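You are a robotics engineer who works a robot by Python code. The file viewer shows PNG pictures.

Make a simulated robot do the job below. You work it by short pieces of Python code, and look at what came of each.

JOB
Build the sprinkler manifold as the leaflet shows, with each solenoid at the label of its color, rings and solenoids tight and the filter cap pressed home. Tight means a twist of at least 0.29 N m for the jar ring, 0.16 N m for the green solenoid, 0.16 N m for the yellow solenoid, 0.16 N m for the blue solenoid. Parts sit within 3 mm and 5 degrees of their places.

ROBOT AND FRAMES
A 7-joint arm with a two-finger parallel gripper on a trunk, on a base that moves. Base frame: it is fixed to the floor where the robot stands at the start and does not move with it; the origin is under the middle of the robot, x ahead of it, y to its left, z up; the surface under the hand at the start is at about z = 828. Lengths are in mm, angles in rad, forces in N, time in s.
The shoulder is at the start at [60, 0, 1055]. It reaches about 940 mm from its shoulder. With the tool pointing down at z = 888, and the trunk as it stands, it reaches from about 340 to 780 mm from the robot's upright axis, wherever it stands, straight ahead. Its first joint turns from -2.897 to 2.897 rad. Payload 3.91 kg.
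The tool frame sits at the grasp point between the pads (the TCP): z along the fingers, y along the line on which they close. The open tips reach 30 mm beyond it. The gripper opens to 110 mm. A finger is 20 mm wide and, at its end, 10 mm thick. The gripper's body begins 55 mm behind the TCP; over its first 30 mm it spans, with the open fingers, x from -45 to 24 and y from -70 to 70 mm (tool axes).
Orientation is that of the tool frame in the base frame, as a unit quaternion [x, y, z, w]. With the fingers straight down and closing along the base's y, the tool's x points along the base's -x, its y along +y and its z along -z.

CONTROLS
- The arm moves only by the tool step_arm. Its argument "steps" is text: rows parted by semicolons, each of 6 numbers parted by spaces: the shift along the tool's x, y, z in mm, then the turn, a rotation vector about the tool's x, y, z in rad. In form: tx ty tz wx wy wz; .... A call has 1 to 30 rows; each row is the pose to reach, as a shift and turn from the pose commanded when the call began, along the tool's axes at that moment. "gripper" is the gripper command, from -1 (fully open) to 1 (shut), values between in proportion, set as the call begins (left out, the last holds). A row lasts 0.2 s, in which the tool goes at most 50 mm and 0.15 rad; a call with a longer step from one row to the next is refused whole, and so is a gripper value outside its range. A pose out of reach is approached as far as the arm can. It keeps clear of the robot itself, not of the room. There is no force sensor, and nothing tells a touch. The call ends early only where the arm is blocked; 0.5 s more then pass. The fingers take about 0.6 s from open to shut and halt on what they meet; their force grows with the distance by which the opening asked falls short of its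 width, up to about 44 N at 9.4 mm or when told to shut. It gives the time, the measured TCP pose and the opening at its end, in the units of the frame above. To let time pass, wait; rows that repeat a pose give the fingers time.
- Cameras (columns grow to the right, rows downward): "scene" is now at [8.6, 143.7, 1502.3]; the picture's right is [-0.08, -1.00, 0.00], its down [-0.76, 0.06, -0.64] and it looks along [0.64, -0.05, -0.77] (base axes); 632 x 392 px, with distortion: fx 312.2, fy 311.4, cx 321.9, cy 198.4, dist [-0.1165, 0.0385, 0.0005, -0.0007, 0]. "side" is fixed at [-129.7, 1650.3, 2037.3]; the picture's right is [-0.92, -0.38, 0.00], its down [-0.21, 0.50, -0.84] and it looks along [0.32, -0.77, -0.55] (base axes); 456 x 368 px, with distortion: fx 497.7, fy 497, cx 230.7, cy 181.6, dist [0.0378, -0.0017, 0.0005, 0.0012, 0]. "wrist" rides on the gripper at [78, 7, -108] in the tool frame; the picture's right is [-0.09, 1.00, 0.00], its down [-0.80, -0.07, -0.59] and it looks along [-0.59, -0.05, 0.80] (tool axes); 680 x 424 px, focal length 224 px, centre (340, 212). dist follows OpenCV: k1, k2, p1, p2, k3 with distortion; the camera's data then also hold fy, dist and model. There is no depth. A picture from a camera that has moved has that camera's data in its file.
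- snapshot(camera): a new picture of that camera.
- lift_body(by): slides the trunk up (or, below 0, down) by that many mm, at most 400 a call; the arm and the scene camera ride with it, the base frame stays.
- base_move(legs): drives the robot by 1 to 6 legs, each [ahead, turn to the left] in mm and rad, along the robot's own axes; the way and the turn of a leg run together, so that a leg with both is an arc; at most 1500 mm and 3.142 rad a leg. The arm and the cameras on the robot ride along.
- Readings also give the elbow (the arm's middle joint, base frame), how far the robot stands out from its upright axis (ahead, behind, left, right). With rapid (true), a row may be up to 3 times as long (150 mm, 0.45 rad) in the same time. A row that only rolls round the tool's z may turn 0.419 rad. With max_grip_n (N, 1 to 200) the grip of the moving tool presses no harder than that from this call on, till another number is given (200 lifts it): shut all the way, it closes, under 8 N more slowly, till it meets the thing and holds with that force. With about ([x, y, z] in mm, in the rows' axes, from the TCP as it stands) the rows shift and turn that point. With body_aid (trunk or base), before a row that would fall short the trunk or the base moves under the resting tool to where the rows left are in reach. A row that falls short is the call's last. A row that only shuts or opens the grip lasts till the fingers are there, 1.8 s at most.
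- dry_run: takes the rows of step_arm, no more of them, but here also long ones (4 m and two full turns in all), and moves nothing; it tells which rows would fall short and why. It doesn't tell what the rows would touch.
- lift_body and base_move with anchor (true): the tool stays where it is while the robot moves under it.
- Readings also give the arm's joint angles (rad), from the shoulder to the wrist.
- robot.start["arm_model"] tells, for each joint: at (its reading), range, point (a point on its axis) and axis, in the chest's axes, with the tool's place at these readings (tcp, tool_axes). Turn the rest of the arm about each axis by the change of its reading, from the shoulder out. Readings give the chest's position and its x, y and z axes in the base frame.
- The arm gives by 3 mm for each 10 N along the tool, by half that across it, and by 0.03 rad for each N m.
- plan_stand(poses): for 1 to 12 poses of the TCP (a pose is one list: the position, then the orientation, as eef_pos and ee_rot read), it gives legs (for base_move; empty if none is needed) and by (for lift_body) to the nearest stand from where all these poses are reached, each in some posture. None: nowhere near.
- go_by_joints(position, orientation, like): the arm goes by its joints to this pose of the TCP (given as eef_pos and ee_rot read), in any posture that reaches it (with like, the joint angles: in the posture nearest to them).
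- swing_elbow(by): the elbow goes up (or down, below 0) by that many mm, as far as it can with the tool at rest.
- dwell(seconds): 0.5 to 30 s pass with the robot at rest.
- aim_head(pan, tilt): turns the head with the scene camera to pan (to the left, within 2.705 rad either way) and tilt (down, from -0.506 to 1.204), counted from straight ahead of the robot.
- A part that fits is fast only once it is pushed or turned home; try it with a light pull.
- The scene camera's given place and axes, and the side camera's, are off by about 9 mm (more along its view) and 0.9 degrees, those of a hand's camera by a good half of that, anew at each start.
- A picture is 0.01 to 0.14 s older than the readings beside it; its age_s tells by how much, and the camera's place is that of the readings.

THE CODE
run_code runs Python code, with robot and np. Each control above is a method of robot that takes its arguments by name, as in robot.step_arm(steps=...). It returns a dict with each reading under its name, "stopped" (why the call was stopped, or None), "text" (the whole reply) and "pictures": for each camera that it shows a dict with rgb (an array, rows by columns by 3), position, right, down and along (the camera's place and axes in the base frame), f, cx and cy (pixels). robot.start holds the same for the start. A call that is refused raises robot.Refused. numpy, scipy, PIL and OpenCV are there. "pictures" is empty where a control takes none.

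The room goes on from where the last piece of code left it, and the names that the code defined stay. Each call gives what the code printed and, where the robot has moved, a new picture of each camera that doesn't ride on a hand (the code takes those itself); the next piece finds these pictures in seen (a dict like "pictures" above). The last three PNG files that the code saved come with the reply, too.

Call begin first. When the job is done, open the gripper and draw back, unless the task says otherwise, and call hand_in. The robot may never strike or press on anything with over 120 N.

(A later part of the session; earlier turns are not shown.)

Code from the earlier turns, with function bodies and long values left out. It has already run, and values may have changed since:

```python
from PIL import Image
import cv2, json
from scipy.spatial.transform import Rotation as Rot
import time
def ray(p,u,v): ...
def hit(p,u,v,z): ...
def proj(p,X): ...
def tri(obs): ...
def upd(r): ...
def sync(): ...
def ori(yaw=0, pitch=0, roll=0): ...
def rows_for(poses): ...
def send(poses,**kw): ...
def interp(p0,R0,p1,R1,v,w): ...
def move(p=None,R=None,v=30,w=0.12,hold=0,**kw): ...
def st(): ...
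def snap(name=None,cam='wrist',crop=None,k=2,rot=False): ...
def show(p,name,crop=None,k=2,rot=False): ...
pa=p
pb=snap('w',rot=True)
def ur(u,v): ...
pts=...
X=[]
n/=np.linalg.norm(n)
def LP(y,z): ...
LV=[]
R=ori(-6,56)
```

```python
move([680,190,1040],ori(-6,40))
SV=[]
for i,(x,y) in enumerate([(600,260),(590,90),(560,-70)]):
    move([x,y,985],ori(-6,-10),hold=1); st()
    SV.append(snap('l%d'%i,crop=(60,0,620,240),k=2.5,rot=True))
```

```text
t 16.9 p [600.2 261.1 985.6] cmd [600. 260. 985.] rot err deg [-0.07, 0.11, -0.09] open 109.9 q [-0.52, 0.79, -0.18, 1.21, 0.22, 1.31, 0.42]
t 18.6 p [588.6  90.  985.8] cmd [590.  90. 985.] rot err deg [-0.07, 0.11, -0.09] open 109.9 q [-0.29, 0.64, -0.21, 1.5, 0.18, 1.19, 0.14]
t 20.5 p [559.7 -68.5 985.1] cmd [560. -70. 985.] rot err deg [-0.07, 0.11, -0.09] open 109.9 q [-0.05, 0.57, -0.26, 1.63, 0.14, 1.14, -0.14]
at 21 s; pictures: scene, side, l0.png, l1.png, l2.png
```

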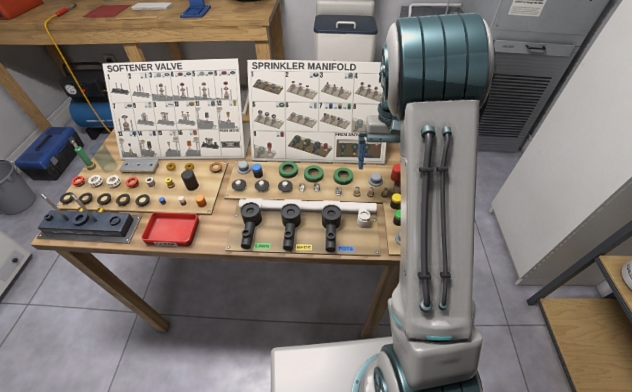

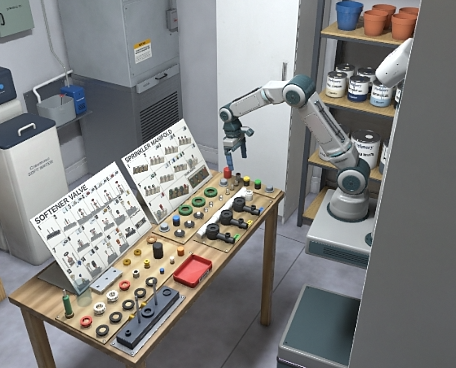

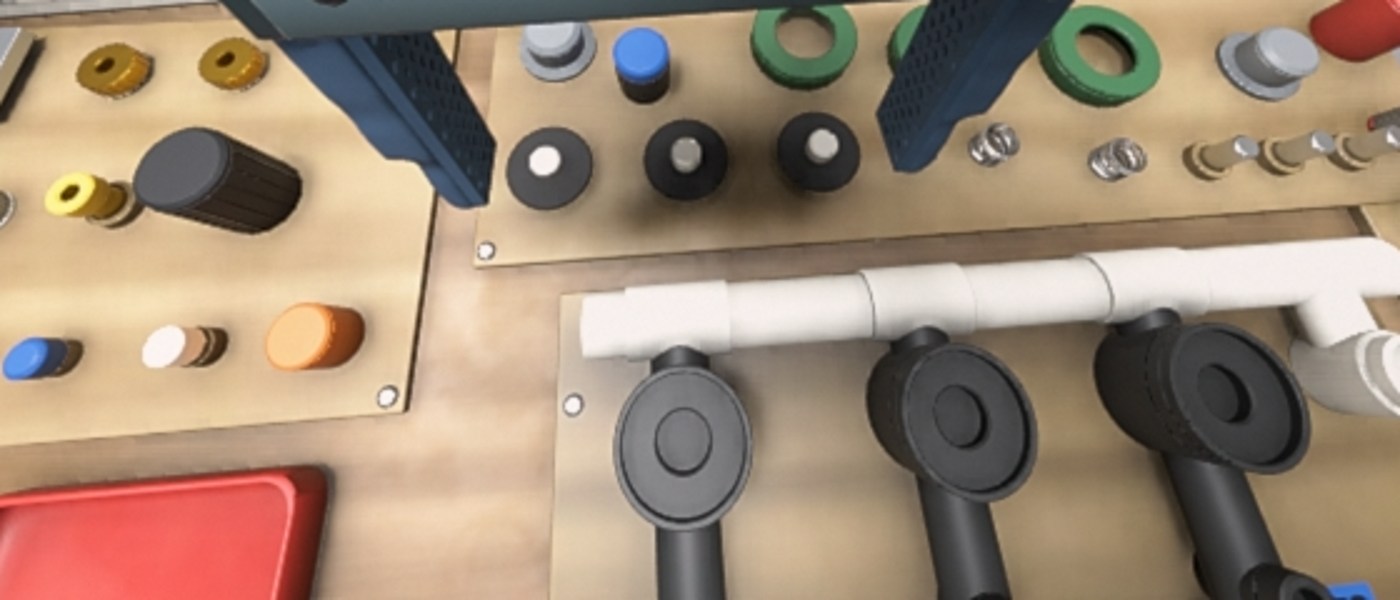

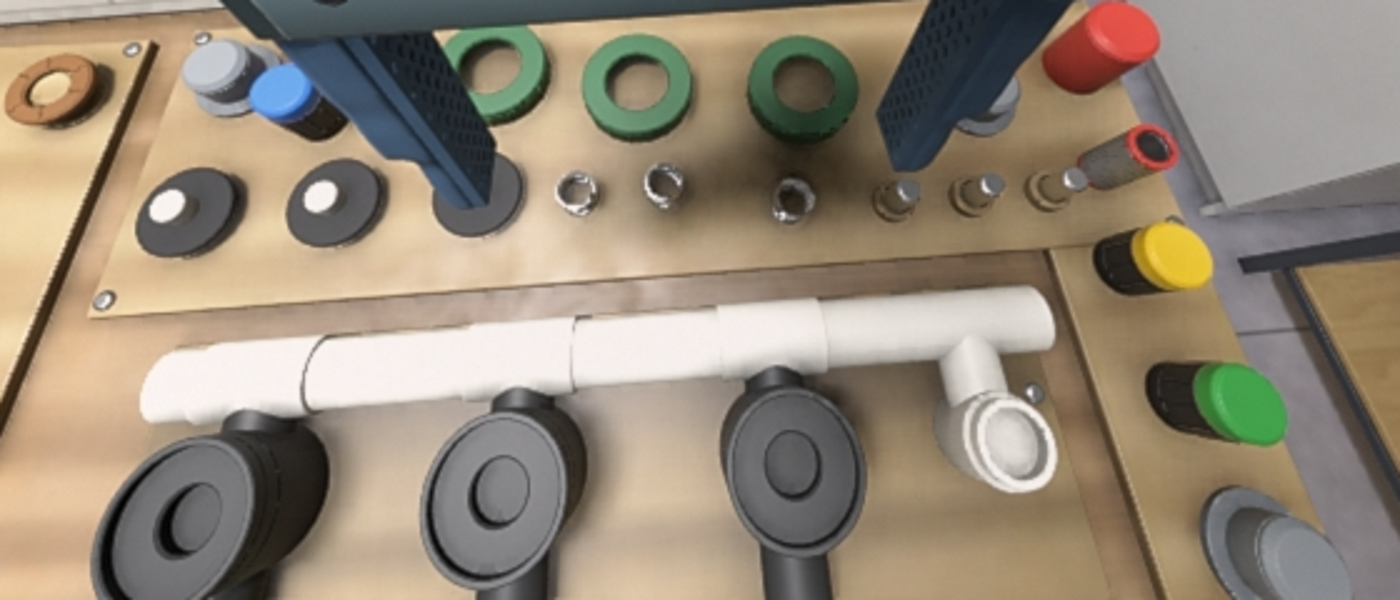

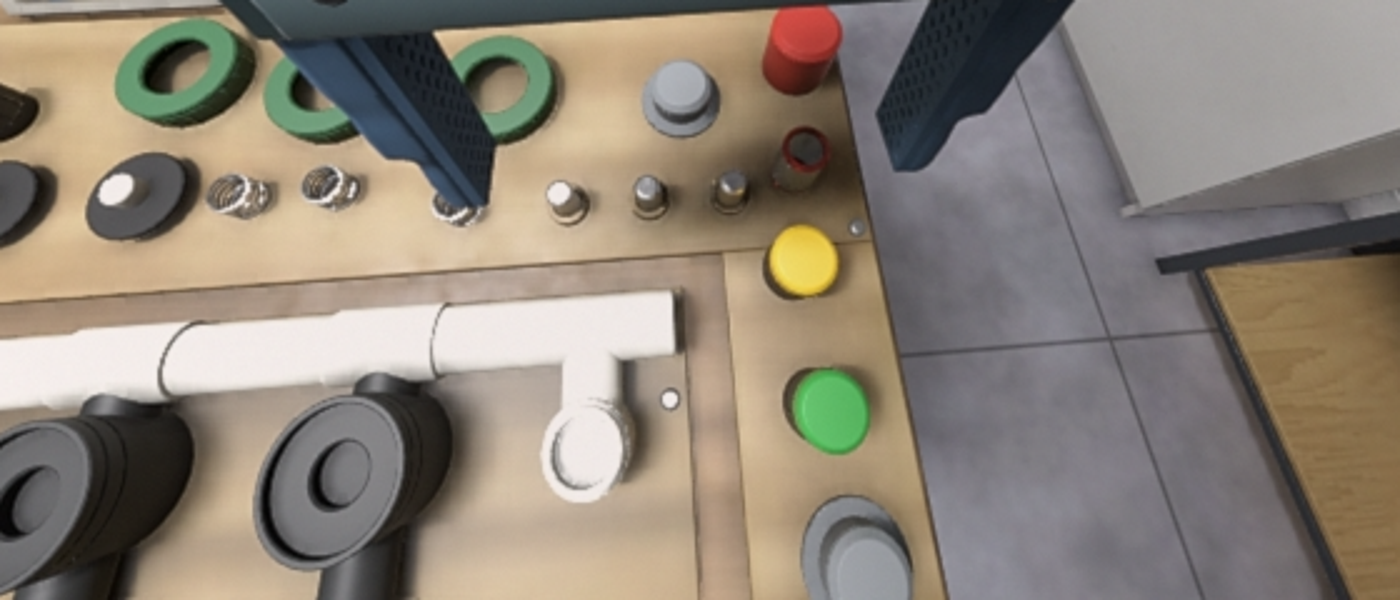

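```python
poses=[((470,-70,985),(-6,-10)),((480,90,985),(-6,-10)),((500,250,985),(-6,-10)),
       ((540,230,985),(-50,0)),((540,150,985),(-95,0)),((520,20,985),(-95,0)),((520,-60,985),(-95,0)),
       ((540,-20,985),(-50,0)),((540,-20,985),(40,0)),((540,-60,985),(85,0)),((540,60,985),(85,0)),((540,190,985),(85,0)),((560,200,985),(40,0)),((600,100,985),(-6,10)),((660,230,985),(-6,0)),((640,-20,985),(-6,0))]
for pp,o in poses:
    r=move(pp,ori(*o),w=0.14,hold=1); st()
    if r['stopped']: break
    SV.append(snap())
def sheet(L,name,cols=2,crop=(0,0,680,240),k=1.0):
    ims=[np.array(Image.fromarray(p['rgb'][crop[1]:crop[3],crop[0]:crop[2]]).resize((int((crop[2]-crop[0])*k),int((crop[3]-crop[1])*k)),Image.BICUBIC).rotate(180)) for p in L]
    while len(ims)%cols: ims.append(np.zeros_like(ims[0]))
    Image.fromarray(np.vstack([np.hstack(ims[i:i+cols]) for i in range(0,len(ims),cols)])).save(name+'.png')
sheet(SV[3:11],'a');sheet(SV[11:],'b')
```

```text
t 21.6 p [470.8 -71.2 985.2] cmd [470. -70. 985.] rot err deg [-0.07, -0.0, -0.09] open 109.9 q [-0.06, 0.37, -0.28, 1.96, 0.1, 1.0, -0.16]
t 23.4 p [479.2  89.4 984.6] cmd [480.  90. 985.] rot err deg [-0.07, 0.11, -0.09] open 109.9 q [-0.32, 0.39, -0.16, 1.92, 0.13, 1.01, 0.2]
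t 25.1 p [498.6 249.4 986.7] cmd [500. 250. 985.] rot err deg [-0.07, 0.11, -0.09] open 109.9 q [-0.56, 0.55, -0.11, 1.65, 0.17, 1.11, 0.48]
t 26.7 p [539.7 230.8 986.2] cmd [540. 230. 985.] rot err deg [0.0, 0.0, -0.16] open 109.9 q [-0.68, 0.55, -0.32, 1.66, 0.2, 0.96, 1.16]
t 28.3 p [539.  150.  985.1] cmd [540. 150. 985.] rot err deg [0.32, -0.01, 0.06] open 109.9 q [-0.69, 0.51, -0.52, 1.78, 0.31, 0.93, 1.7]
t 29.8 p [520.4  20.8 987.8] cmd [520.  20. 985.] rot err deg [0.24, -0.09, 0.22] open 109.9 q [-0.52, 0.43, -0.59, 1.93, 0.31, 0.88, 1.42]
t 31.0 p [519.1 -60.  986. ] cmd [520. -60. 985.] rot err deg [0.32, -0.01, 0.22] open 109.9 q [-0.35, 0.44, -0.6, 1.91, 0.32, 0.88, 1.24]
t 32.7 p [539.3 -19.  985.8] cmd [540. -20. 985.] rot err deg [0.06, -0.15, 0.1] open 109.9 q [-0.27, 0.44, -0.4, 1.86, 0.22, 0.88, 0.64]
t 35.7 p [539.7 -19.1 985.7] cmd [540. -20. 985.] rot err deg [0.15, -0.07, -0.01] open 109.9 q [0.01, 0.42, -0.04, 1.85, 0.03, 0.87, -0.76]
t 37.5 p [540.4 -60.3 985.6] cmd [540. -60. 985.] rot err deg [0.01, 0.16, 0.22] open 109.9 q [0.22, 0.43, 0.12, 1.84, -0.06, 0.88, -1.56]
t 38.7 p [539.2  60.5 986. ] cmd [540.  60. 985.] rot err deg [-0.07, 0.25, 0.06] open 109.9 q [-0.02, 0.43, 0.13, 1.84, -0.07, 0.88, -1.3]
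t 40.3 p [539.2 190.4 984.5] cmd [540. 190. 985.] rot err deg [0.01, 0.16, 0.06] open 109.9 q [-0.25, 0.5, 0.17, 1.72, -0.1, 0.93, -1.03]
t 41.9 p [560.4 200.7 985.9] cmd [560. 200. 985.] rot err deg [0.18, 0.19, 0.24] open 109.9 q [-0.38, 0.55, -0.0, 1.63, 0.01, 0.97, -0.33]
t 43.8 p [599.7  99.5 984.8] cmd [600. 100. 985.] rot err deg [0.16, -0.12, 0.15] open 109.9 q [-0.38, 0.5, -0.23, 1.73, 0.09, 0.75, 0.23]
t 45.5 p [661.2 230.6 986.6] cmd [660. 230. 985.] rot err deg [-0.01, -0.11, 0.04] open 109.9 q [-0.46, 0.82, -0.17, 1.13, 0.13, 1.19, 0.39]
t 47.9 p [638.8 -18.3 986.9] cmd [640. -20. 985.] rot err deg [0.1, -0.23, 0.04] open 109.9 q [-0.1, 0.65, -0.21, 1.46, 0.15, 1.04, -0.04]
at 48 s; pictures: scene, side, a.png, b.png
```

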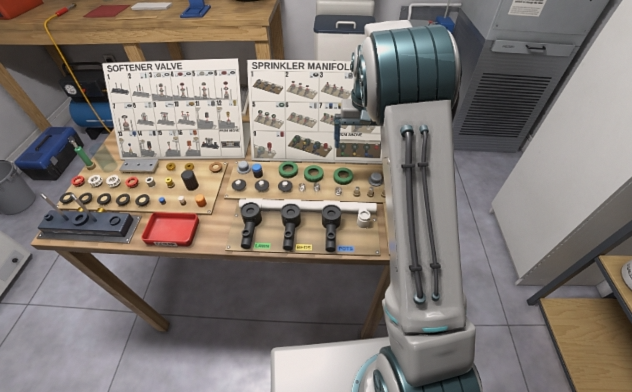

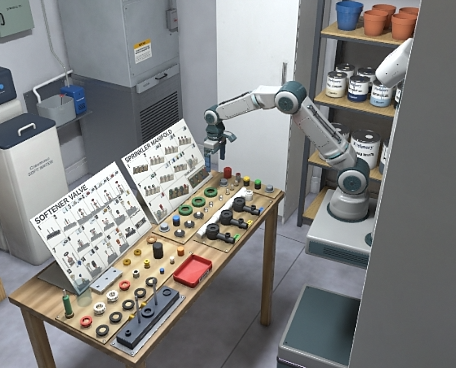

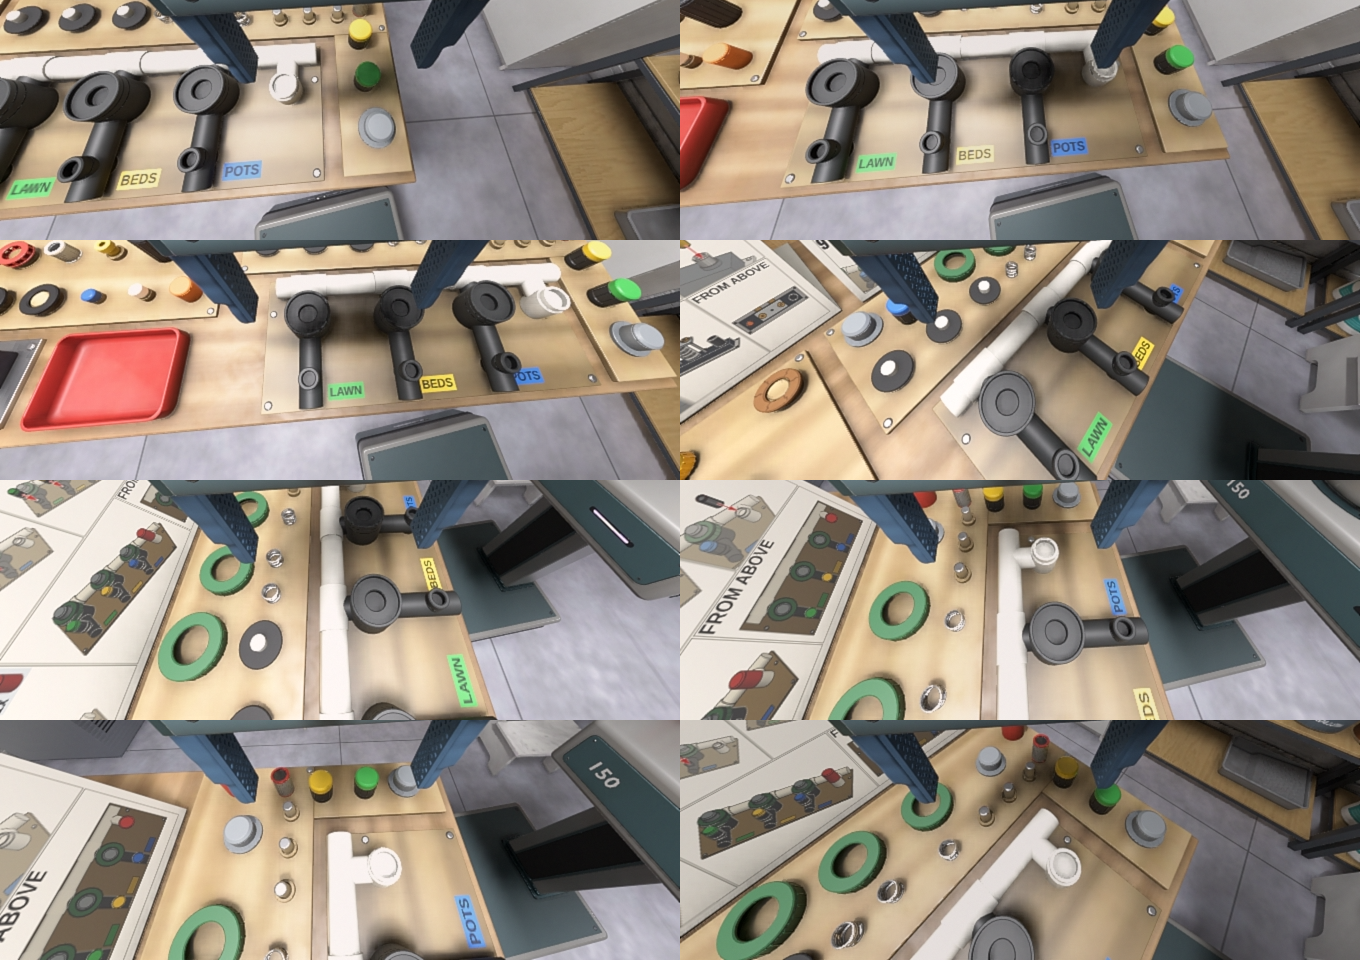

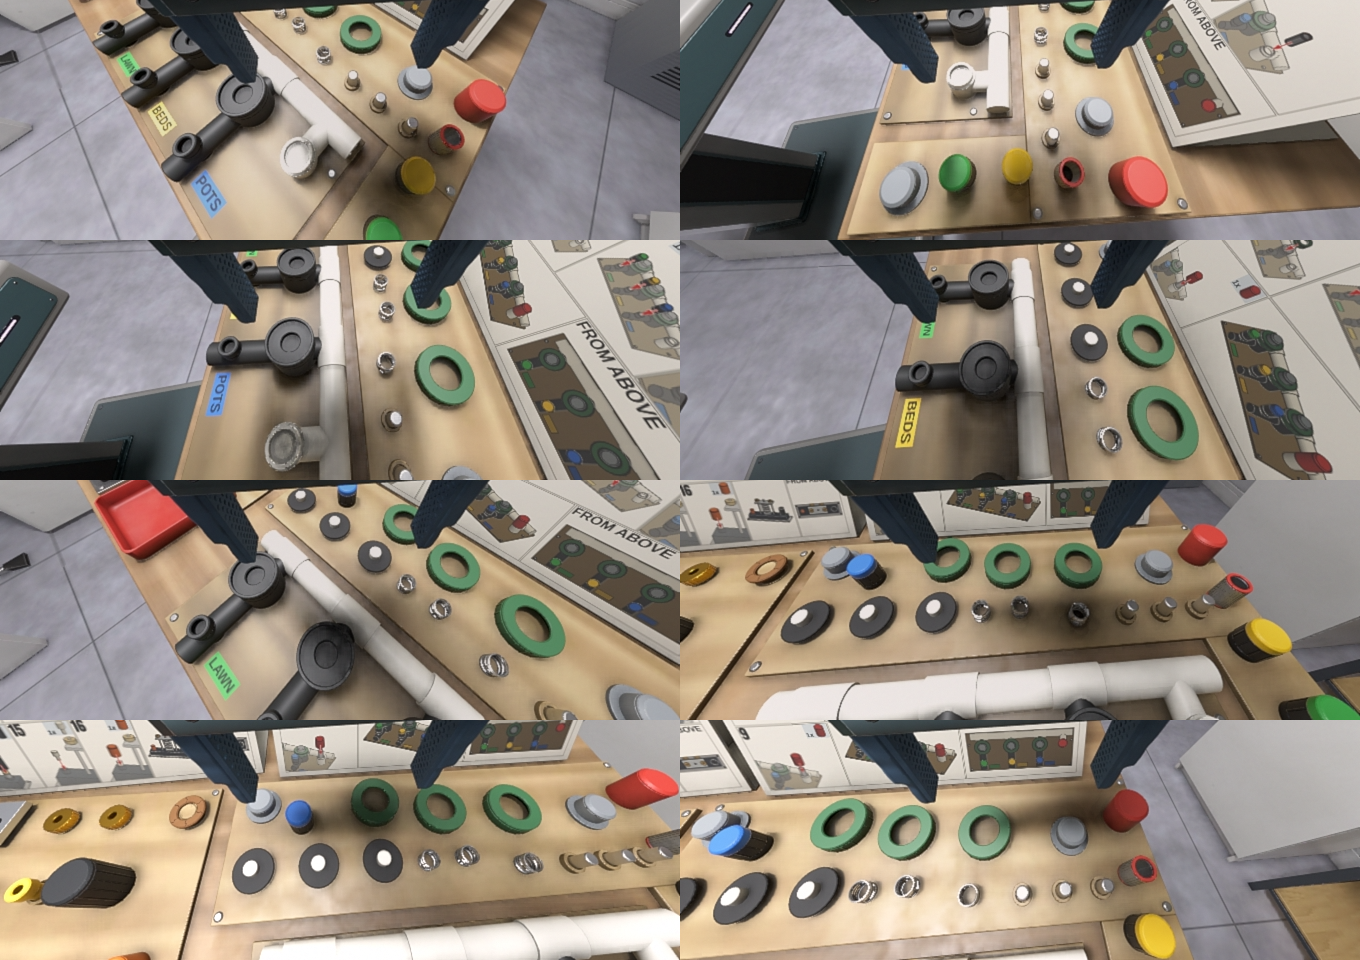

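```python
from scipy.optimize import least_squares
from scipy.sparse import lil_matrix
# commanded poses for the views
cmds=[((600,260,985),(-6,-10)),((590,90,985),(-6,-10)),((560,-70,985),(-6,-10))]+poses
for p_,(pp,o) in zip(SV,cmds): p_['cp']=np.array(pp,float); p_['cR']=ori(*o)
# nominal mount
ms=[];ts=[]
for p_ in SV:
    Rc=np.stack([p_['right'],p_['down'],p_['along']],1)
    ms.append(Rot.from_matrix(p_['tR'].as_matrix().T@Rc)); ts.append(p_['tR'].inv().apply(p_['position']-p_['tp']))
M0=Rot.concatenate(ms).mean(); T0=np.mean(ts,0)
print(T0,np.std(ts,0),np.degrees([(m*M0.inv()).magnitude() for m in ms]).round(2).tolist())
d=np.array([p_['tp']-p_['cp'] for p_ in SV]); print(d.mean(0).round(2).tolist(),d.std(0).round(2).tolist())
# gripper mask (open)
mask=np.zeros((424,680),np.uint8); mask[:,:]=255
cv2.fillPoly(mask,[np.array([(150,290),(180,240),(215,195),(250,165),(272,168),(275,200),(250,238),(440,222),(418,185),(418,152),(445,152),(480,175),(520,215),(545,235),(550,275),(645,380),(645,424),(70,424),(72,380)],np.int32)],0)
def camof(tp,tR,M,T,f=224.3):
    Rc=(tR*M).as_matrix()
    return dict(position=tp+tR.apply(T),right=Rc[:,0],down=Rc[:,1],along=Rc[:,2],f=f,cx=340.,cy=212.)
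def rect(p,O,U,V,nu,nv,res,msk=None):
    uu,vv=np.meshgrid(np.arange(nu)*res,np.arange(nv)*res)
    X=O+uu.reshape(-1,1)*U+vv.reshape(-1,1)*V
    px=proj(p,X); dep=(X-p['position'])@p['along']; px[dep<20]=-99
    px=px.reshape(nv,nu,2).astype(np.float32)
    im=cv2.remap(p['rgb'],px[...,0],px[...,1],cv2.INTER_CUBIC)
    m=cv2.remap(mask if msk is None else msk,px[...,0],px[...,1],cv2.INTER_NEAREST)
    return im,m
O=np.array([740,380,822.]);U=np.array([0,-1,0.]);V=np.array([-1,0,0.])
ims=[rect(p_,O,U,V,560,400,1.0) for p_ in SV]
acc=sum(i.astype(float)*(m[...,None]>0) for i,m in ims)/np.maximum(1,sum((m[...,None]>0)*1.0 for i,m in ims))
Image.fromarray(acc.astype(np.uint8)).resize((1120,800)).save('a.png')
a=SV[0]['rgb'].copy(); a[mask==0]//=3; Image.fromarray(a).save('b.png')
```

```text
[  78.2    6.2 -107.6] [0.8 1.1 1. ] [0.15, 0.11, 0.1, 0.21, 0.08, 0.12, 0.18, 0.11, 0.08, 0.07, 0.16, 0.15, 0.17, 0.12, 0.16, 0.1, 0.09, 0.07, 0.11]
[-0.36, 0.36, 0.78] [0.73, 0.75, 0.81]
at 48 s; pictures: a.png, b.png
```

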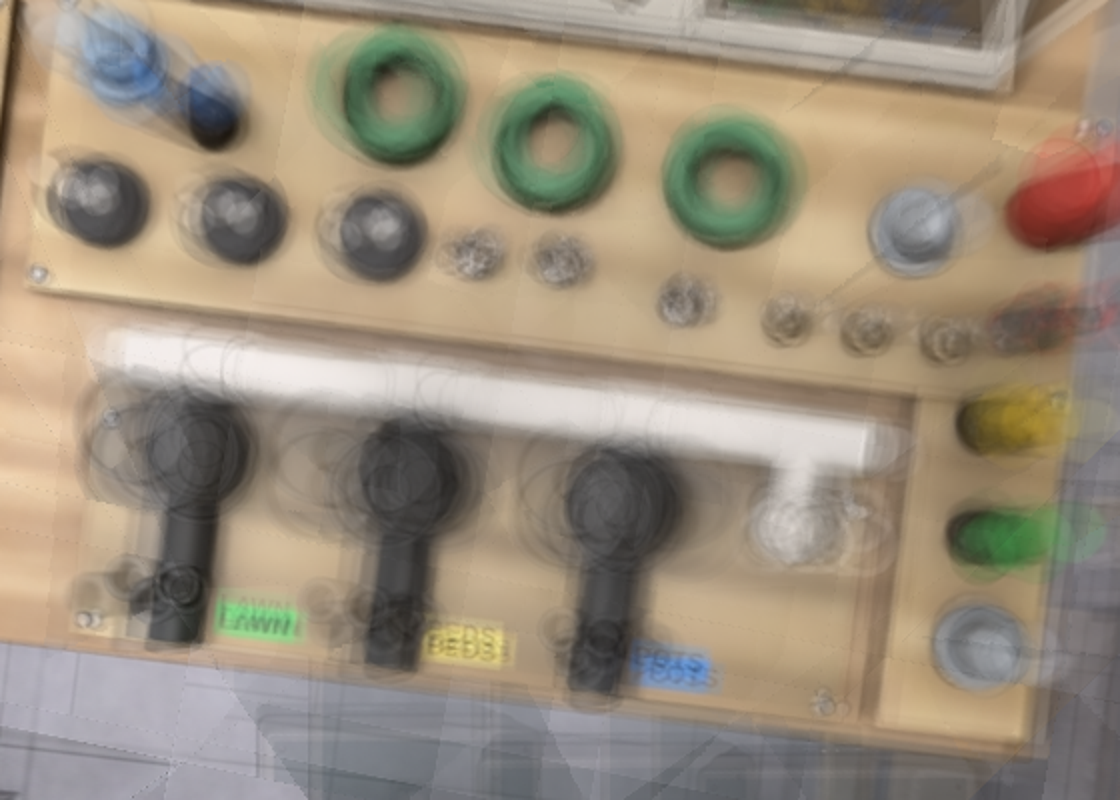

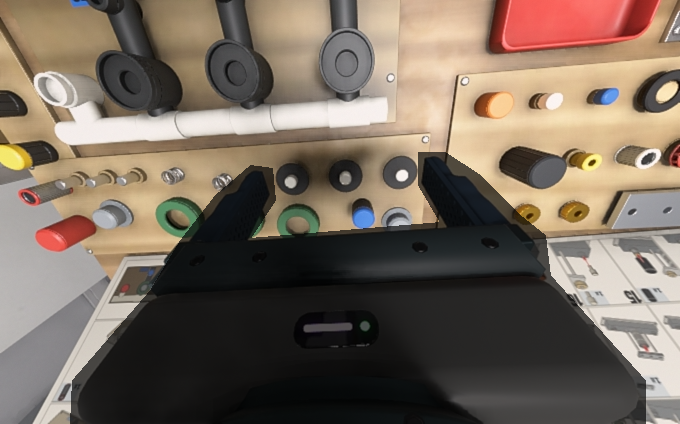

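```python
d2=np.array([p_['position']-p_['cR'].apply(T0)-p_['cp'] for p_ in SV]); print(d2.mean(0).round(2).tolist(),d2.std(0).round(2).tolist(), [round(np.corrcoef(d[:,i],d2[:,i])[0,1],2) for i in range(3)])
lc=[(LP(y,z)+n*60,ori(-6,62)) for y,z in [(170,1045),(60,1045),(-50,1045)]]+[(LP(y,z)+n*60,ori(-6,56)) for y,z in [(-50,965),(70,965),(190,965)]]
for p_,(a,b) in zip(LV,lc): p_['cp']=a;p_['cR']=b
pb['cp']=np.array([700,95,975.]);pb['cR']=ori(-6,42); pa['cp']=np.array([706,94.2,1050.7]);pa['cR']=ori(-6,48)
VW=SV+LV+[pa,pb]
def tracks_on(cams,O,U,V,nu,nv,res,half=11,srch=12,thr=0.88,nf=120):
    R_=[rect(c,O,U,V,nu,nv,res) for c in cams]
    G=[cv2.GaussianBlur(i,(0,0),1.0).astype(np.float32) for i,m in R_]
    Ms=[cv2.erode(m,np.ones((2*half+1,2*half+1),np.uint8),borderValue=0) for i,m in R_]
    out=[];used=np.full((nv,nu),255,np.uint8)
    for a in range(len(cams)):
        g=cv2.cvtColor(G[a],cv2.COLOR_RGB2GRAY)
        c=cv2.goodFeaturesToTrack(g,nf,0.03,14,mask=Ms[a]&used,blockSize=9)
        if c is None: continue
        for u,v in c[:,0].astype(int):
            if min(u,v)<half+srch or u>=nu-half-srch or v>=nv-half-srch: continue
            X=O+u*res*U+v*res*V
            if np.linalg.norm(X-cams[a]['position'])>380: continue
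            T=G[a][v-half:v+half+1,u-half:u+half+1]
            tr=[(a,*proj(cams[a],X)[0])]
            for b in range(len(cams)):
                if b==a or not Ms[b][v,u] or np.linalg.norm(X-cams[b]['position'])>420: continue
                W=G[b][v-half-srch:v+half+srch+1,u-half-srch:u+half+srch+1]
                C=cv2.matchTemplate(W,T,cv2.TM_CCOEFF_NORMED); _,mx,_,(i,j)=cv2.minMaxLoc(C)
                if mx<thr or min(i,j)==0 or max(i,j)==2*srch: continue
                dx=(C[j,i-1]-C[j,i+1])/(2*(C[j,i-1]-2*mx+C[j,i+1])); dy=(C[j-1,i]-C[j+1,i])/(2*(C[j-1,i]-2*mx+C[j+1,i]))
                tr.append((b,*proj(cams[b],O+(u+i-srch+dx)*res*U+(v+j-srch+dy)*res*V)[0]))
            if len(tr)>=3:
                out.append((X,tr)); cv2.circle(used,(int(u),int(v)),10,0,-1)
    return out
def BA(VW,TR,x0=None,sp=0.6,sr=0.15,fixf=False):
    nV=len(VW);nP=len(TR)
    ci=np.array([o[0] for X,t in TR for o in t]);pi=np.array([k for k,(X,t) in enumerate(TR) for o in t]);uv=np.array([o[1:] for X,t in TR for o in t])
    CP=np.array([v['cp'] for v in VW]);CR=Rot.concatenate([v['cR'] for v in VW])
    def f(x):
        M=M0*Rot.from_rotvec(x[:3]/100);T=T0+x[3:6];fo=224.3+x[6]
        dv=x[9:9+6*nV].reshape(nV,6);P=x[9+6*nV:].reshape(nP,3)
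        R=Rot.from_rotvec(np.radians(dv[:,3:]))*CR;pos=CP+dv[:,:3]+R.apply(T);Rc=(R*M).as_matrix()
        c=np.einsum('nij,ni->nj',Rc[ci],P[pi]-pos[ci])
        e=(fo*c[:,:2]/c[:,2:]+[340+x[7],212+x[8]]-uv)/0.3
        e=e/np.sqrt(np.sqrt(1+(e**2).sum(1,keepdims=True)/4))/1.0
        return np.concatenate([e.ravel(),(dv/np.array([sp]*3+[sr]*3)).ravel(),x[6:9]/np.array([0.01 if fixf else 3,0.5,0.5])])
    x=np.concatenate([np.zeros(9+6*nV),np.array([X for X,t in TR]).ravel()])
    if x0 is not None: x[:9+6*nV]=x0[:9+6*nV]
    J=lil_matrix((2*len(ci)+6*nV+3,len(x)),dtype=int)
    for k in range(len(ci)):
        J[2*k:2*k+2,:9]=1;J[2*k:2*k+2,9+6*ci[k]:15+6*ci[k]]=1;J[2*k:2*k+2,9+6*nV+3*pi[k]:12+6*nV+3*pi[k]]=1
    for k in range(6*nV):J[2*len(ci)+k,9+k]=1
    for k in range(3):J[2*len(ci)+6*nV+k,6+k]=1
    from scipy.optimize._numdiff import approx_derivative, group_columns
    from scipy.sparse.linalg import spsolve
    import scipy.sparse as sps
    J=J.tocsr();gr=group_columns(J);lam=1e-3;r=f(x)
    for it in range(40):
        A=approx_derivative(f,x,method='2-point',abs_step=1e-4,sparsity=(J,gr));H=(A.T@A).tocsc();g=A.T@r
        for _ in range(8):
            dx=spsolve(H+lam*sps.diags(H.diagonal()+1e-6).tocsc(),-g);r2=f(x+dx)
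            if r2@r2<r@r: lam/=5;break
            lam*=8
        imp=r@r-r2@r2
        if imp<=0:break
        x=x+dx;r=r2
        if imp<1e-2:break
    e=np.linalg.norm(r[:2*len(ci)].reshape(-1,2),axis=1)*0.3
    return x,e,pi
def cams_from(x,VW):
    M=M0*Rot.from_rotvec(x[:3]/100);T=T0+x[3:6];out=[]
    for k,v in enumerate(VW):
        dv=x[9+6*k:15+6*k];c=camof(v['cp']+dv[:3],Rot.from_rotvec(np.radians(dv[3:]))*v['cR'],M,T,224.3+x[6]);c['cx']+=x[7];c['cy']+=x[8];c['rgb']=v['rgb'];out.append(c)
    return out
t0=time.time()
x=np.zeros(9+6*len(VW)); cams=cams_from(x,VW)
LU=np.array([-0.105,-1,0]);LU/=np.linalg.norm(LU);LVv=np.cross(LU,n); LVv*=-np.sign(LVv[2])
TR=tracks_on(cams,np.array([740,480,826.]),U,V,660,400,1.0)
TL=tracks_on(cams,LP(320,1080),LU,LVv,460,320,1.0)
print(len(TR),len(TL),time.time()-t0)
x,e,pi=BA(VW,TR+TL)
print(x[:9].round(2).tolist(),np.median(e),np.percentile(e,90),time.time()-t0)
print(x[9:9+6*len(VW)].reshape(-1,6).round(2))
```

```text
[-0.55, -0.03, 0.84] [0.64, 0.88, 0.82] [np.float64(0.54), np.float64(-0.03), np.float64(0.31)]
257 231 5.163353681564331
[0.01, -0.65, 0.04, -3.09, -0.85, -5.94, 0.14, -0.34, -0.61] 0.20818776243125472 1.1484196334669383 8.834367752075195
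[[ 0.2 -0.5  0.3 -0.1  0.1 -0.1]
 [-1.  -0.1 -0.2 -0.2 -0.1 -0.2]
 [ 0.5  0.1 -0.1  0.2  0.2 -0.1]
 [-0.1 -0.6 -0.1 -0.1 -0.2 -0.1]
 [-0.3  0.5 -1.1 -0.3  0.1  0. ]
 [-0.3 -0.1  1.1 -0.3 -0.1 -0.1]
 [ 0.4 -0.3  0.1  0.1  0.1 -0.3]
 [-0.1  0.3  0.2  0.2  0.1  0.4]
 [-0.  -0.3 -0.1  0.2 -0.1  0. ]
 [ 0.   0.2  0.1  0.2  0.   0.1]
 [ 0.3  0.2  0.   0.  -0.  -0.1]
 [ 0.6  0.1 -0.1  0.2  0.1 -0.1]
 [ 0.1 -0.2 -0.2  0.   0.1  0.3]
 [-0.1 -0.7 -0.3 -0.1  0.2  0.1]
 [-0.4  0.5 -0.8 -0.   0.1  0.1]
 [ 0.7 -0.1  0.4  0.1  0.2  0.1]
 [-0.1  0.6 -0.1 -0.1 -0.2  0.1]
 [ 0.4 -0.2  0.5 -0.1 -0.2 -0.1]
 [-0.5  0.6  0.3  0.  -0.3 -0.1]
 [-0.1  0.2  0.4  0.1  0.2 -0.1]
 [-0.7 -0.3 -0.1  0.1  0.  -0. ]
 [-0.1 -0.8  0.3  0.1  0.1 -0.1]
 [ 0.1 -0.4  0.7 -0.  -0.1  0.1]
 [-0.8  0.7 -0.2 -0.  -0.1  0.1]
 [ 0.2  0.2 -0.6 -0.1 -0.1  0. ]
 [ 0.6  0.4 -0.5 -0.3  0.   0.1]
 [ 0.7 -0.1  0.3 -0.1 -0.  -0. ]]
at 48 s; pictures: none, as the robot has not moved
```

```python
for v in VW:
    if 'cp0' not in v: v['cp0']=v['cp'];v['cR0']=v['cR']
    Rc=Rot.from_matrix(np.stack([v['right'],v['down'],v['along']],1))*M0.inv()
    v['mR']=Rot.concatenate([v['tR'],Rc]).mean(); v['mp']=(v['tp']+v['position']-v['mR'].apply(T0))/2
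dr=np.array([np.degrees((v['mR']*v['cR0'].inv()).as_rotvec()) for v in VW]); dp=np.array([v['mp']-v['cp0'] for v in VW])
dv=x[9:9+6*len(VW)].reshape(-1,6)
print('dr',dr.mean(0).round(2).tolist(),dr.std(0).round(2).tolist(),[round(float(np.corrcoef(dr[:,i],dv[:,3+i])[0,1]),2) for i in range(3)])
print('dp',dp.mean(0).round(2).tolist(),dp.std(0).round(2).tolist(),[round(float(np.corrcoef(dp[:,i],dv[:,i])[0,1]),2) for i in range(3)])
cams=cams_from(x,VW)
P=x[9+6*len(VW):].reshape(-1,3); PL=P[len(TR):]; c0=np.median(PL,0)
for _ in range(3):
    nn=np.linalg.svd(PL-PL.mean(0))[2][2]; dd=(PL-PL.mean(0))@nn; PL=PL[np.abs(dd)<2*dd.std()]
nn*=-np.sign(nn[0]); print('leaflet',PL.mean(0),nn.round(3).tolist(),dd.std())
LU=np.cross(nn,[0,0,1.]);LU/=np.linalg.norm(LU);LU*=-np.sign(LU[1]);LVv=np.cross(LU,nn); LVv*=-np.sign(LVv[2]); LC=PL.mean(0); LO=LC-240*LU-160*LVv
print(np.histogram(P[:len(TR),2],bins=np.arange(800,900,4)))
TR=tracks_on(cams,np.array([740,480,826.]),U,V,660,400,1.0,srch=5,thr=0.92,half=9)
TL=tracks_on(cams,LO,LU,LVv,480,330,1.0,srch=4,thr=0.9,half=9)
TT=TR+TL
for it in range(3):
    x,e,pi=BA(VW,TT,sp=0.6,sr=0.2)
    print(len(TT),x[:9].round(2).tolist(),np.median(e),np.percentile(e,90))
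    k=0;N=[];P=x[9+6*len(VW):].reshape(-1,3)
    for j,(X,t) in enumerate(TT):
        ee=e[k:k+len(t)];k+=len(t)
        t2=[o for o,q in zip(t,ee) if q<0.6]
        if len(t2)>=3 and np.median(ee)<0.4:N.append((P[j],t2))
    TT=N
dv=x[9:9+6*len(VW)].reshape(-1,6);print(dv.std(0).round(2).tolist())
print([round(float(np.corrcoef(dr[:,i],dv[:,3+i])[0,1]),2) for i in range(3)],[round(float(np.corrcoef(dp[:,i],dv[:,i])[0,1]),2) for i in range(3)])
M=M0*Rot.from_rotvec(x[:3]/100);T=T0+x[3:6]
ct=camof(np.zeros(3),Rot.identity(),M,T,224.3+x[6]);ct['cx']+=x[7];ct['cy']+=x[8]
def over(p,c,pts,name,crop,k,col=(255,0,0),rot=False):
    a=cv2.resize(p['rgb'][crop[1]:crop[3],crop[0]:crop[2]],None,fx=k,fy=k,interpolation=cv2.INTER_CUBIC)
    for L in pts:
        q=(proj(c,L)-crop[:2]+0.5)*k-0.5
        if len(q)==1: cv2.circle(a,tuple(np.round(q[0]).astype(int).tolist()),2,col,-1)
        else: cv2.polylines(a,[np.round(q*16).astype(np.int32)],False,col,1,cv2.LINE_AA,4)
    if rot:a=a[::-1,::-1]
    if name: Image.fromarray(a).save(name+'.png')
    return a
def fing(o): return [np.array([(10,s*o/2,-20),(10,s*o/2,30),(-10,s*o/2,30),(-10,s*o/2,-20)]) for s in(1,-1)]+[np.array([(10,s*o/2,30),(10,s*(o/2+10),30)]) for s in (1,-1)]
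over(LV[1],ct,fing(110),'a',(220,130,480,240),5)
```

```text
dr [0.06, 0.03, 0.08] [0.15, 0.15, 0.13] [0.76, 0.81, 0.53]
dp [-0.59, 0.29, 0.78] [0.65, 0.64, 0.64] [0.45, 0.24, 0.42]
leaflet [796.5  77.8 947.2] [-0.859, 0.108, 0.5] 0.2290096563937617
(array([ 0,  1,  0,  2,  1,  8, 37, 55, 18, 29, 34, 28, 19,  4,  4, 11,  5,  1,  0,  0,  0,  0,  0,  0]), array([800, 804, 808, 812, 816, 820, 824, 828, 832, 836, 840, 844, 848, 852, 856, 860, 864, 868, 872, 876, 880, 884, 888, 892, 896]))
388 [0.06, -0.65, 0.08, -3.53, -0.93, -6.0, -0.05, -0.35, -0.59] 0.15932998960219832 0.9883746944147246
266 [0.03, -0.65, 0.06, -3.5, -0.93, -6.11, -0.01, -0.42, -0.52] 0.09430765964015446 0.32625320438122296
258 [0.03, -0.65, 0.05, -3.5, -0.92, -6.08, -0.02, -0.42, -0.53] 0.09092525189114072 0.2874417566621347
[0.34, 0.41, 0.34, 0.13, 0.12, 0.13]
[0.88, 0.85, 0.53] [0.49, 0.15, 0.42]
at 48 s; pictures: a.png
```

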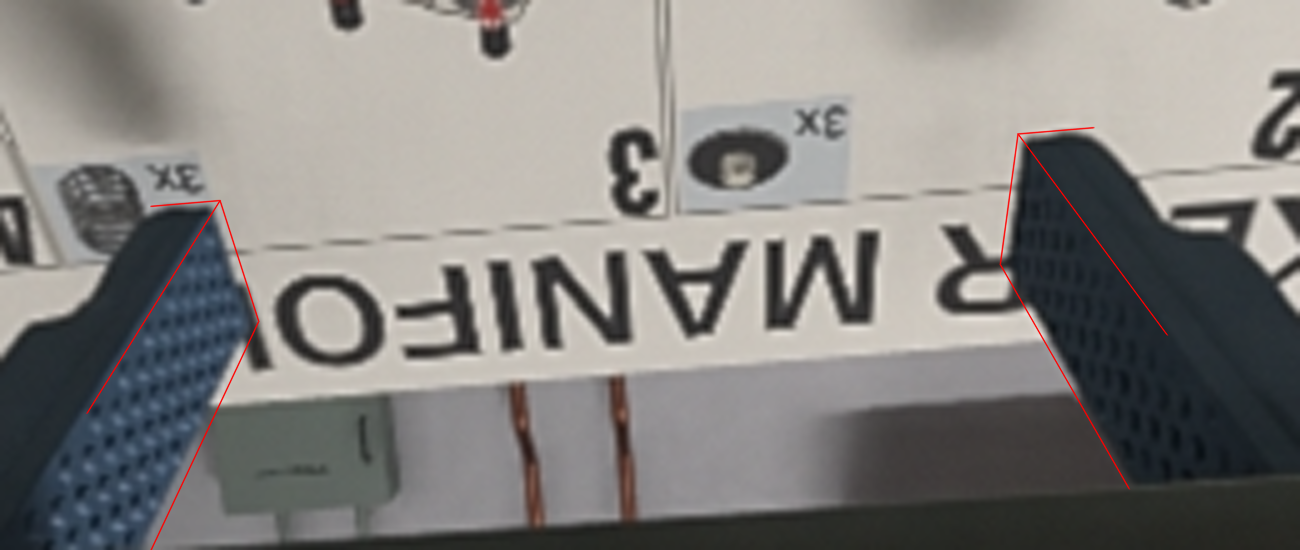

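```python
for v in VW:
    v['cR']=v['mR']; v['cp']=0.5*(v['cp0']+dp.mean(0))+0.5*v['mp']-dp.mean(0)   # positions expressed in the commanded frame
x,e,pi=BA(VW,TT,sp=0.45,sr=0.07)
print(x[:9].round(2).tolist(),np.median(e),x[9:9+6*len(VW)].reshape(-1,6).std(0).round(2).tolist())
M=M0*Rot.from_rotvec(x[:3]/100);T=T0+x[3:6];FO=224.3+x[6];CXY=(340+x[7],212+x[8]); DPM=dp.mean(0)
def mk(tp,tR,rgb=None):
    c=camof(tp,tR,M,T,FO);c['cx'],c['cy']=CXY;c['rgb']=rgb;return c
ct=mk(np.zeros(3),Rot.identity())
cams=cams_from(x,VW); SC=cams[:len(SV)]
from scipy.ndimage import map_coordinates, gaussian_filter
def prep(c):
    if 'gx' not in c:
        g=np.sqrt(c['rgb'].astype(np.float32)+4)*16
        c['gx']=gaussian_filter(g,(0.7,0.7,0),order=(0,1,0));c['gy']=gaussian_filter(g,(0.7,0.7,0),order=(1,0,0))
    return c
def samp(a,q):
    sh=q.shape[:-1];q=q.reshape(-1,2)
    return np.stack([map_coordinates(a[...,k],[q[:,1],q[:,0]],order=1) for k in range(3)],-1).reshape(*sh,3)
def circ(c,n=48,a0=0,a1=2*np.pi):
    t=np.linspace(a0,a1,n+1);return np.stack([c[0]+c[3]*np.cos(t),c[1]+c[3]*np.sin(t),np.full(n+1,c[2])],1)
def edges(c,C,w,n=48,arc=None):
    prep(c);X=circ(C,n);
    if ((X-c['position'])@c['along']).min()<30: return None
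    q=proj(c,X)[:-1];tg=np.roll(q,-1,0)-np.roll(q,1,0);nr=np.stack([tg[:,1],-tg[:,0]],1);nr/=np.linalg.norm(nr,axis=1,keepdims=True)
    ok=(q[:,0]>4)&(q[:,0]<675)&(q[:,1]>4)&(q[:,1]<419)
    ok[ok]=c.get('mask',mask)[q[ok,1].astype(int),q[ok,0].astype(int)]>0
    if arc is not None:
        dirc=c['position'][:2]-C[:2];dirc/=np.linalg.norm(dirc);cs=(X[:-1,:2]-C[:2])@dirc/C[3]
        ok&=(cs>=arc[0])&(cs<=arc[1])
    if ok.sum()<5:return None
    idx=np.where(ok)[0];q=q[ok];nr=nr[ok];s_=np.arange(-w,w+.01,0.2)
    Q=q[:,None]+s_[None,:,None]*nr[:,None]
    g=np.linalg.norm(samp(c['gx'],Q)*nr[:,None,0:1]+samp(c['gy'],Q)*nr[:,None,1:2],axis=2)
    j=g.argmax(1);gm=g.max(1);good=(j>0)&(j<len(s_)-1)&(gm>4)
    return idx[good],Q[np.arange(len(q)),j][good],nr[good],gm[good]
def fitc(cs,C,ws=(3,2,1.4,1.2),fix=(),arc=None,maxd=360,n=48,verb=True):
    C=np.array(C,float);free=[i for i in range(4) if i not in fix]
    cs=[c for c in cs if np.linalg.norm(c['position']-C[:3])<maxd]
    for w in ws:
        E=[(c,edges(c,C,w,n,arc)) for c in cs];E=[(c,e) for c,e in E if e is not None and len(e[0])>3]
        if not E: print('no edges');return C
        def f(y):
            D=C.copy();D[free]=y;X=circ(D,n)
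            return np.concatenate([((proj(c,X[e[0]])-e[1])*e[2]).sum(1)*np.minimum(1,np.sqrt(e[3]/15)) for c,e in E])
        o=least_squares(f,C[free],loss='cauchy',f_scale=0.35);C[free]=o.x
    if verb: print(C.round(2).tolist(),'views',len(E),'n',len(o.fun),'med',np.median(np.abs(o.fun)).round(2))
    return C
def tiles(cs,Cs,name,half=30,k=5,nmax=12,cols=4):
    Cs=[np.array(C,float) for C in Cs];ctr=np.mean([C[:3] for C in Cs],0);L=[]
    for c in sorted(cs,key=lambda c:np.linalg.norm(c['position']-ctr)):
        if (ctr-c['position'])@c['along']<30:continue
        u,v=proj(c,ctr)[0].astype(int)
        if not(5<u<675 and 5<v<419) or not c.get('mask',mask)[v,u]:continue
        u=np.clip(u,half,680-half);v=np.clip(v,half,424-half)
        L.append(over(c,c,[circ(C) for C in Cs if C[3]>0],None,(u-half,v-half,u+half,v+half),k,rot=True))
        if len(L)==nmax:break
    while len(L)%cols:L.append(np.zeros_like(L[0]))
    a=np.vstack([np.hstack(L[i:i+cols]) for i in range(0,len(L),cols)])
    if name:Image.fromarray(a).save(name+'.png')
    return a
def r0(k,u,v): return (SC[k],620-u/2.5-0.5,240-v/2.5-0.5)
G0={'vL':tri([r0(0,683,447),r0(1,172,525)]),'vM':tri([r0(0,970,421),r0(1,493,499)]),'vR':tri([r0(0,1238,398),r0(1,797,471),r0(2,330,483)]),
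'd1':tri([r0(0,544,160),r0(1,166,205)]),'d2':tri([r0(0,686,152),r0(1,319,196)]),'d3':tri([r0(0,822,144),r0(2,115,189)]),
'p1':tri([r0(1,906,190),r0(2,561,193)]),'p2':tri([r0(1,991,183),r0(2,649,186)]),'p3':tri([r0(1,1074,178),r0(2,734,180)]),
'sY':tri([r0(1,1176,254),r0(2,805,260)]),'sG':tri([r0(1,1248,405),r0(2,835,411)]),'sB':tri([r0(0,641,52),r0(1,277,91)]),
'flt':tri([r0(1,1153,147),r0(2,806,149)]),'cap':tri([r0(1,1127,29),r0(2,806,28)]),'fb':tri([r0(1,1012,444),r0(2,583,455)]),
'b1':tri([r0(0,551,33),r0(1,210,66)]),'b2':tri([r0(0,1290,52),r0(2,682,84)]),'b3':tri([r0(1,1305,570),r0(2,870,570)]),
'r1':tri([r0(0,804,37),r0(2,176,70)]),'r2':tri([r0(1,637,82),r0(2,318,85)]),'r3':tri([r0(0,1105,51),r0(1,803,84)]),
'sp1':tri([r0(1,573,189),r0(2,224,194)]),'sp2':tri([r0(0,1003,140),r0(1,664,180),r0(2,321,184)]),'sp3':tri([r0(0,1130,155),r0(1,793,196)])}
for k,v in G0.items():print(k,v)
```

```text
[-0.06, -0.72, -0.03, -3.34, -0.82, -5.82, -0.06, -0.45, -0.54] 0.103565797956517 [0.33, 0.44, 0.3, 0.04, 0.03, 0.09]
vL [517.7 277.4 872.4]
vM [504.3 173.7 872. ]
vR [490.8  69.6 869.9]
d1 [640.3 322.6 847.9]
d2 [631.4 255.1 848.6]
d3 [623.5 188.5 847.2]
p1 [582.4 -13.3 850.4]
p2 [577.6 -53.9 851.7]
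p3 [572.4 -93.1 853.4]
sY [ 531.3 -114.1  862. ]
sG [ 475.3 -110.1  861.8]
sB [679.9 268.6 866.3]
flt [ 576.9 -126.7  866.7]
cap [ 634.9 -142.   873.2]
fb [480.6 -14.6 859.3]
b1 [708.7 313.4 851. ]
b2 [627.  -78.5 848.4]
b3 [ 421.8 -110.7  846.8]
r1 [686.6 178.7 842. ]
r2 [662.2 103.  847.4]
r3 [647.7  17.  842.5]
sp1 [613.2 140.9 845.4]
sp2 [609.3  97.7 845.5]
sp3 [589.9  39.3 847.1]
at 48 s; pictures: none, as the robot has not moved
```

```python
F={}
for k in ['vL','vM','vR']:
    print(k);F[k]=fitc(SC,[*G0[k][:2],871.5,26],arc=(-1,0.2)); F[k+'h']=fitc(SC,[*G0[k][:2],868,10.5])
tiles(SC,[F['vM'],F['vMh']],'a',half=40,k=4)
for k in ['d1','d2','d3']:
    print(k);F[k]=fitc(SC,[*G0[k],7],arc=(-1,0.3)); F[k+'d']=fitc(SC,[*F[k][:2],834,21.5],arc=(-1,0.3))
tiles(SC,[F['d2'],F['d2d']],'b',half=28,k=6,nmax=8)
for k in ['b1','b2','b3']:
    print(k);F[k]=fitc(SC,[*G0[k],13.5],arc=(-1,0.3)); F[k+'d']=fitc(SC,[*F[k][:2],830,21.5],arc=(0,1))
tiles(SC,[F['b2'],F['b2d']],'c',half=30,k=5)
```

```text
vL
[517.9, 277.04, 866.88, 25.69] views 7 n 140 med 0.33
[517.84, 277.26, 863.35, 10.77] views 7 n 295 med 0.27
vM
[504.79, 173.4, 870.7, 24.76] views 11 n 150 med 0.25
[504.82, 173.37, 863.49, 10.66] views 11 n 422 med 0.29
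vR
[491.18, 68.44, 869.17, 24.37] views 11 n 196 med 0.31
[491.94, 69.4, 863.56, 10.66] views 12 n 495 med 0.21
d1
[640.15, 322.49, 847.59, 7.2] views 7 n 176 med 0.2
[640.14, 322.33, 836.9, 21.17] views 6 n 142 med 0.19
d2
[631.61, 255.02, 847.96, 7.22] views 7 n 183 med 0.19
[631.77, 255.06, 836.61, 21.3] views 7 n 172 med 0.2
d3
[623.34, 187.73, 847.53, 7.25] views 9 n 257 med 0.19
[623.35, 187.7, 836.67, 21.26] views 10 n 259 med 0.2
b1
[710.58, 314.44, 852.81, 13.46] views 2 n 27 med 0.25
[715.77, 313.97, 823.71, 22.36] views 3 n 63 med 0.24
b2
[626.88, -77.81, 851.13, 12.66] views 7 n 161 med 0.19
[626.69, -77.74, 828.29, 21.65] views 10 n 188 med 0.19
b3
[421.1, -109.66, 850.81, 12.64] views 8 n 144 med 0.18
[421.09, -109.68, 832.05, 21.0] views 7 n 150 med 0.29
at 48 s; pictures: a.png, b.png, c.png
```

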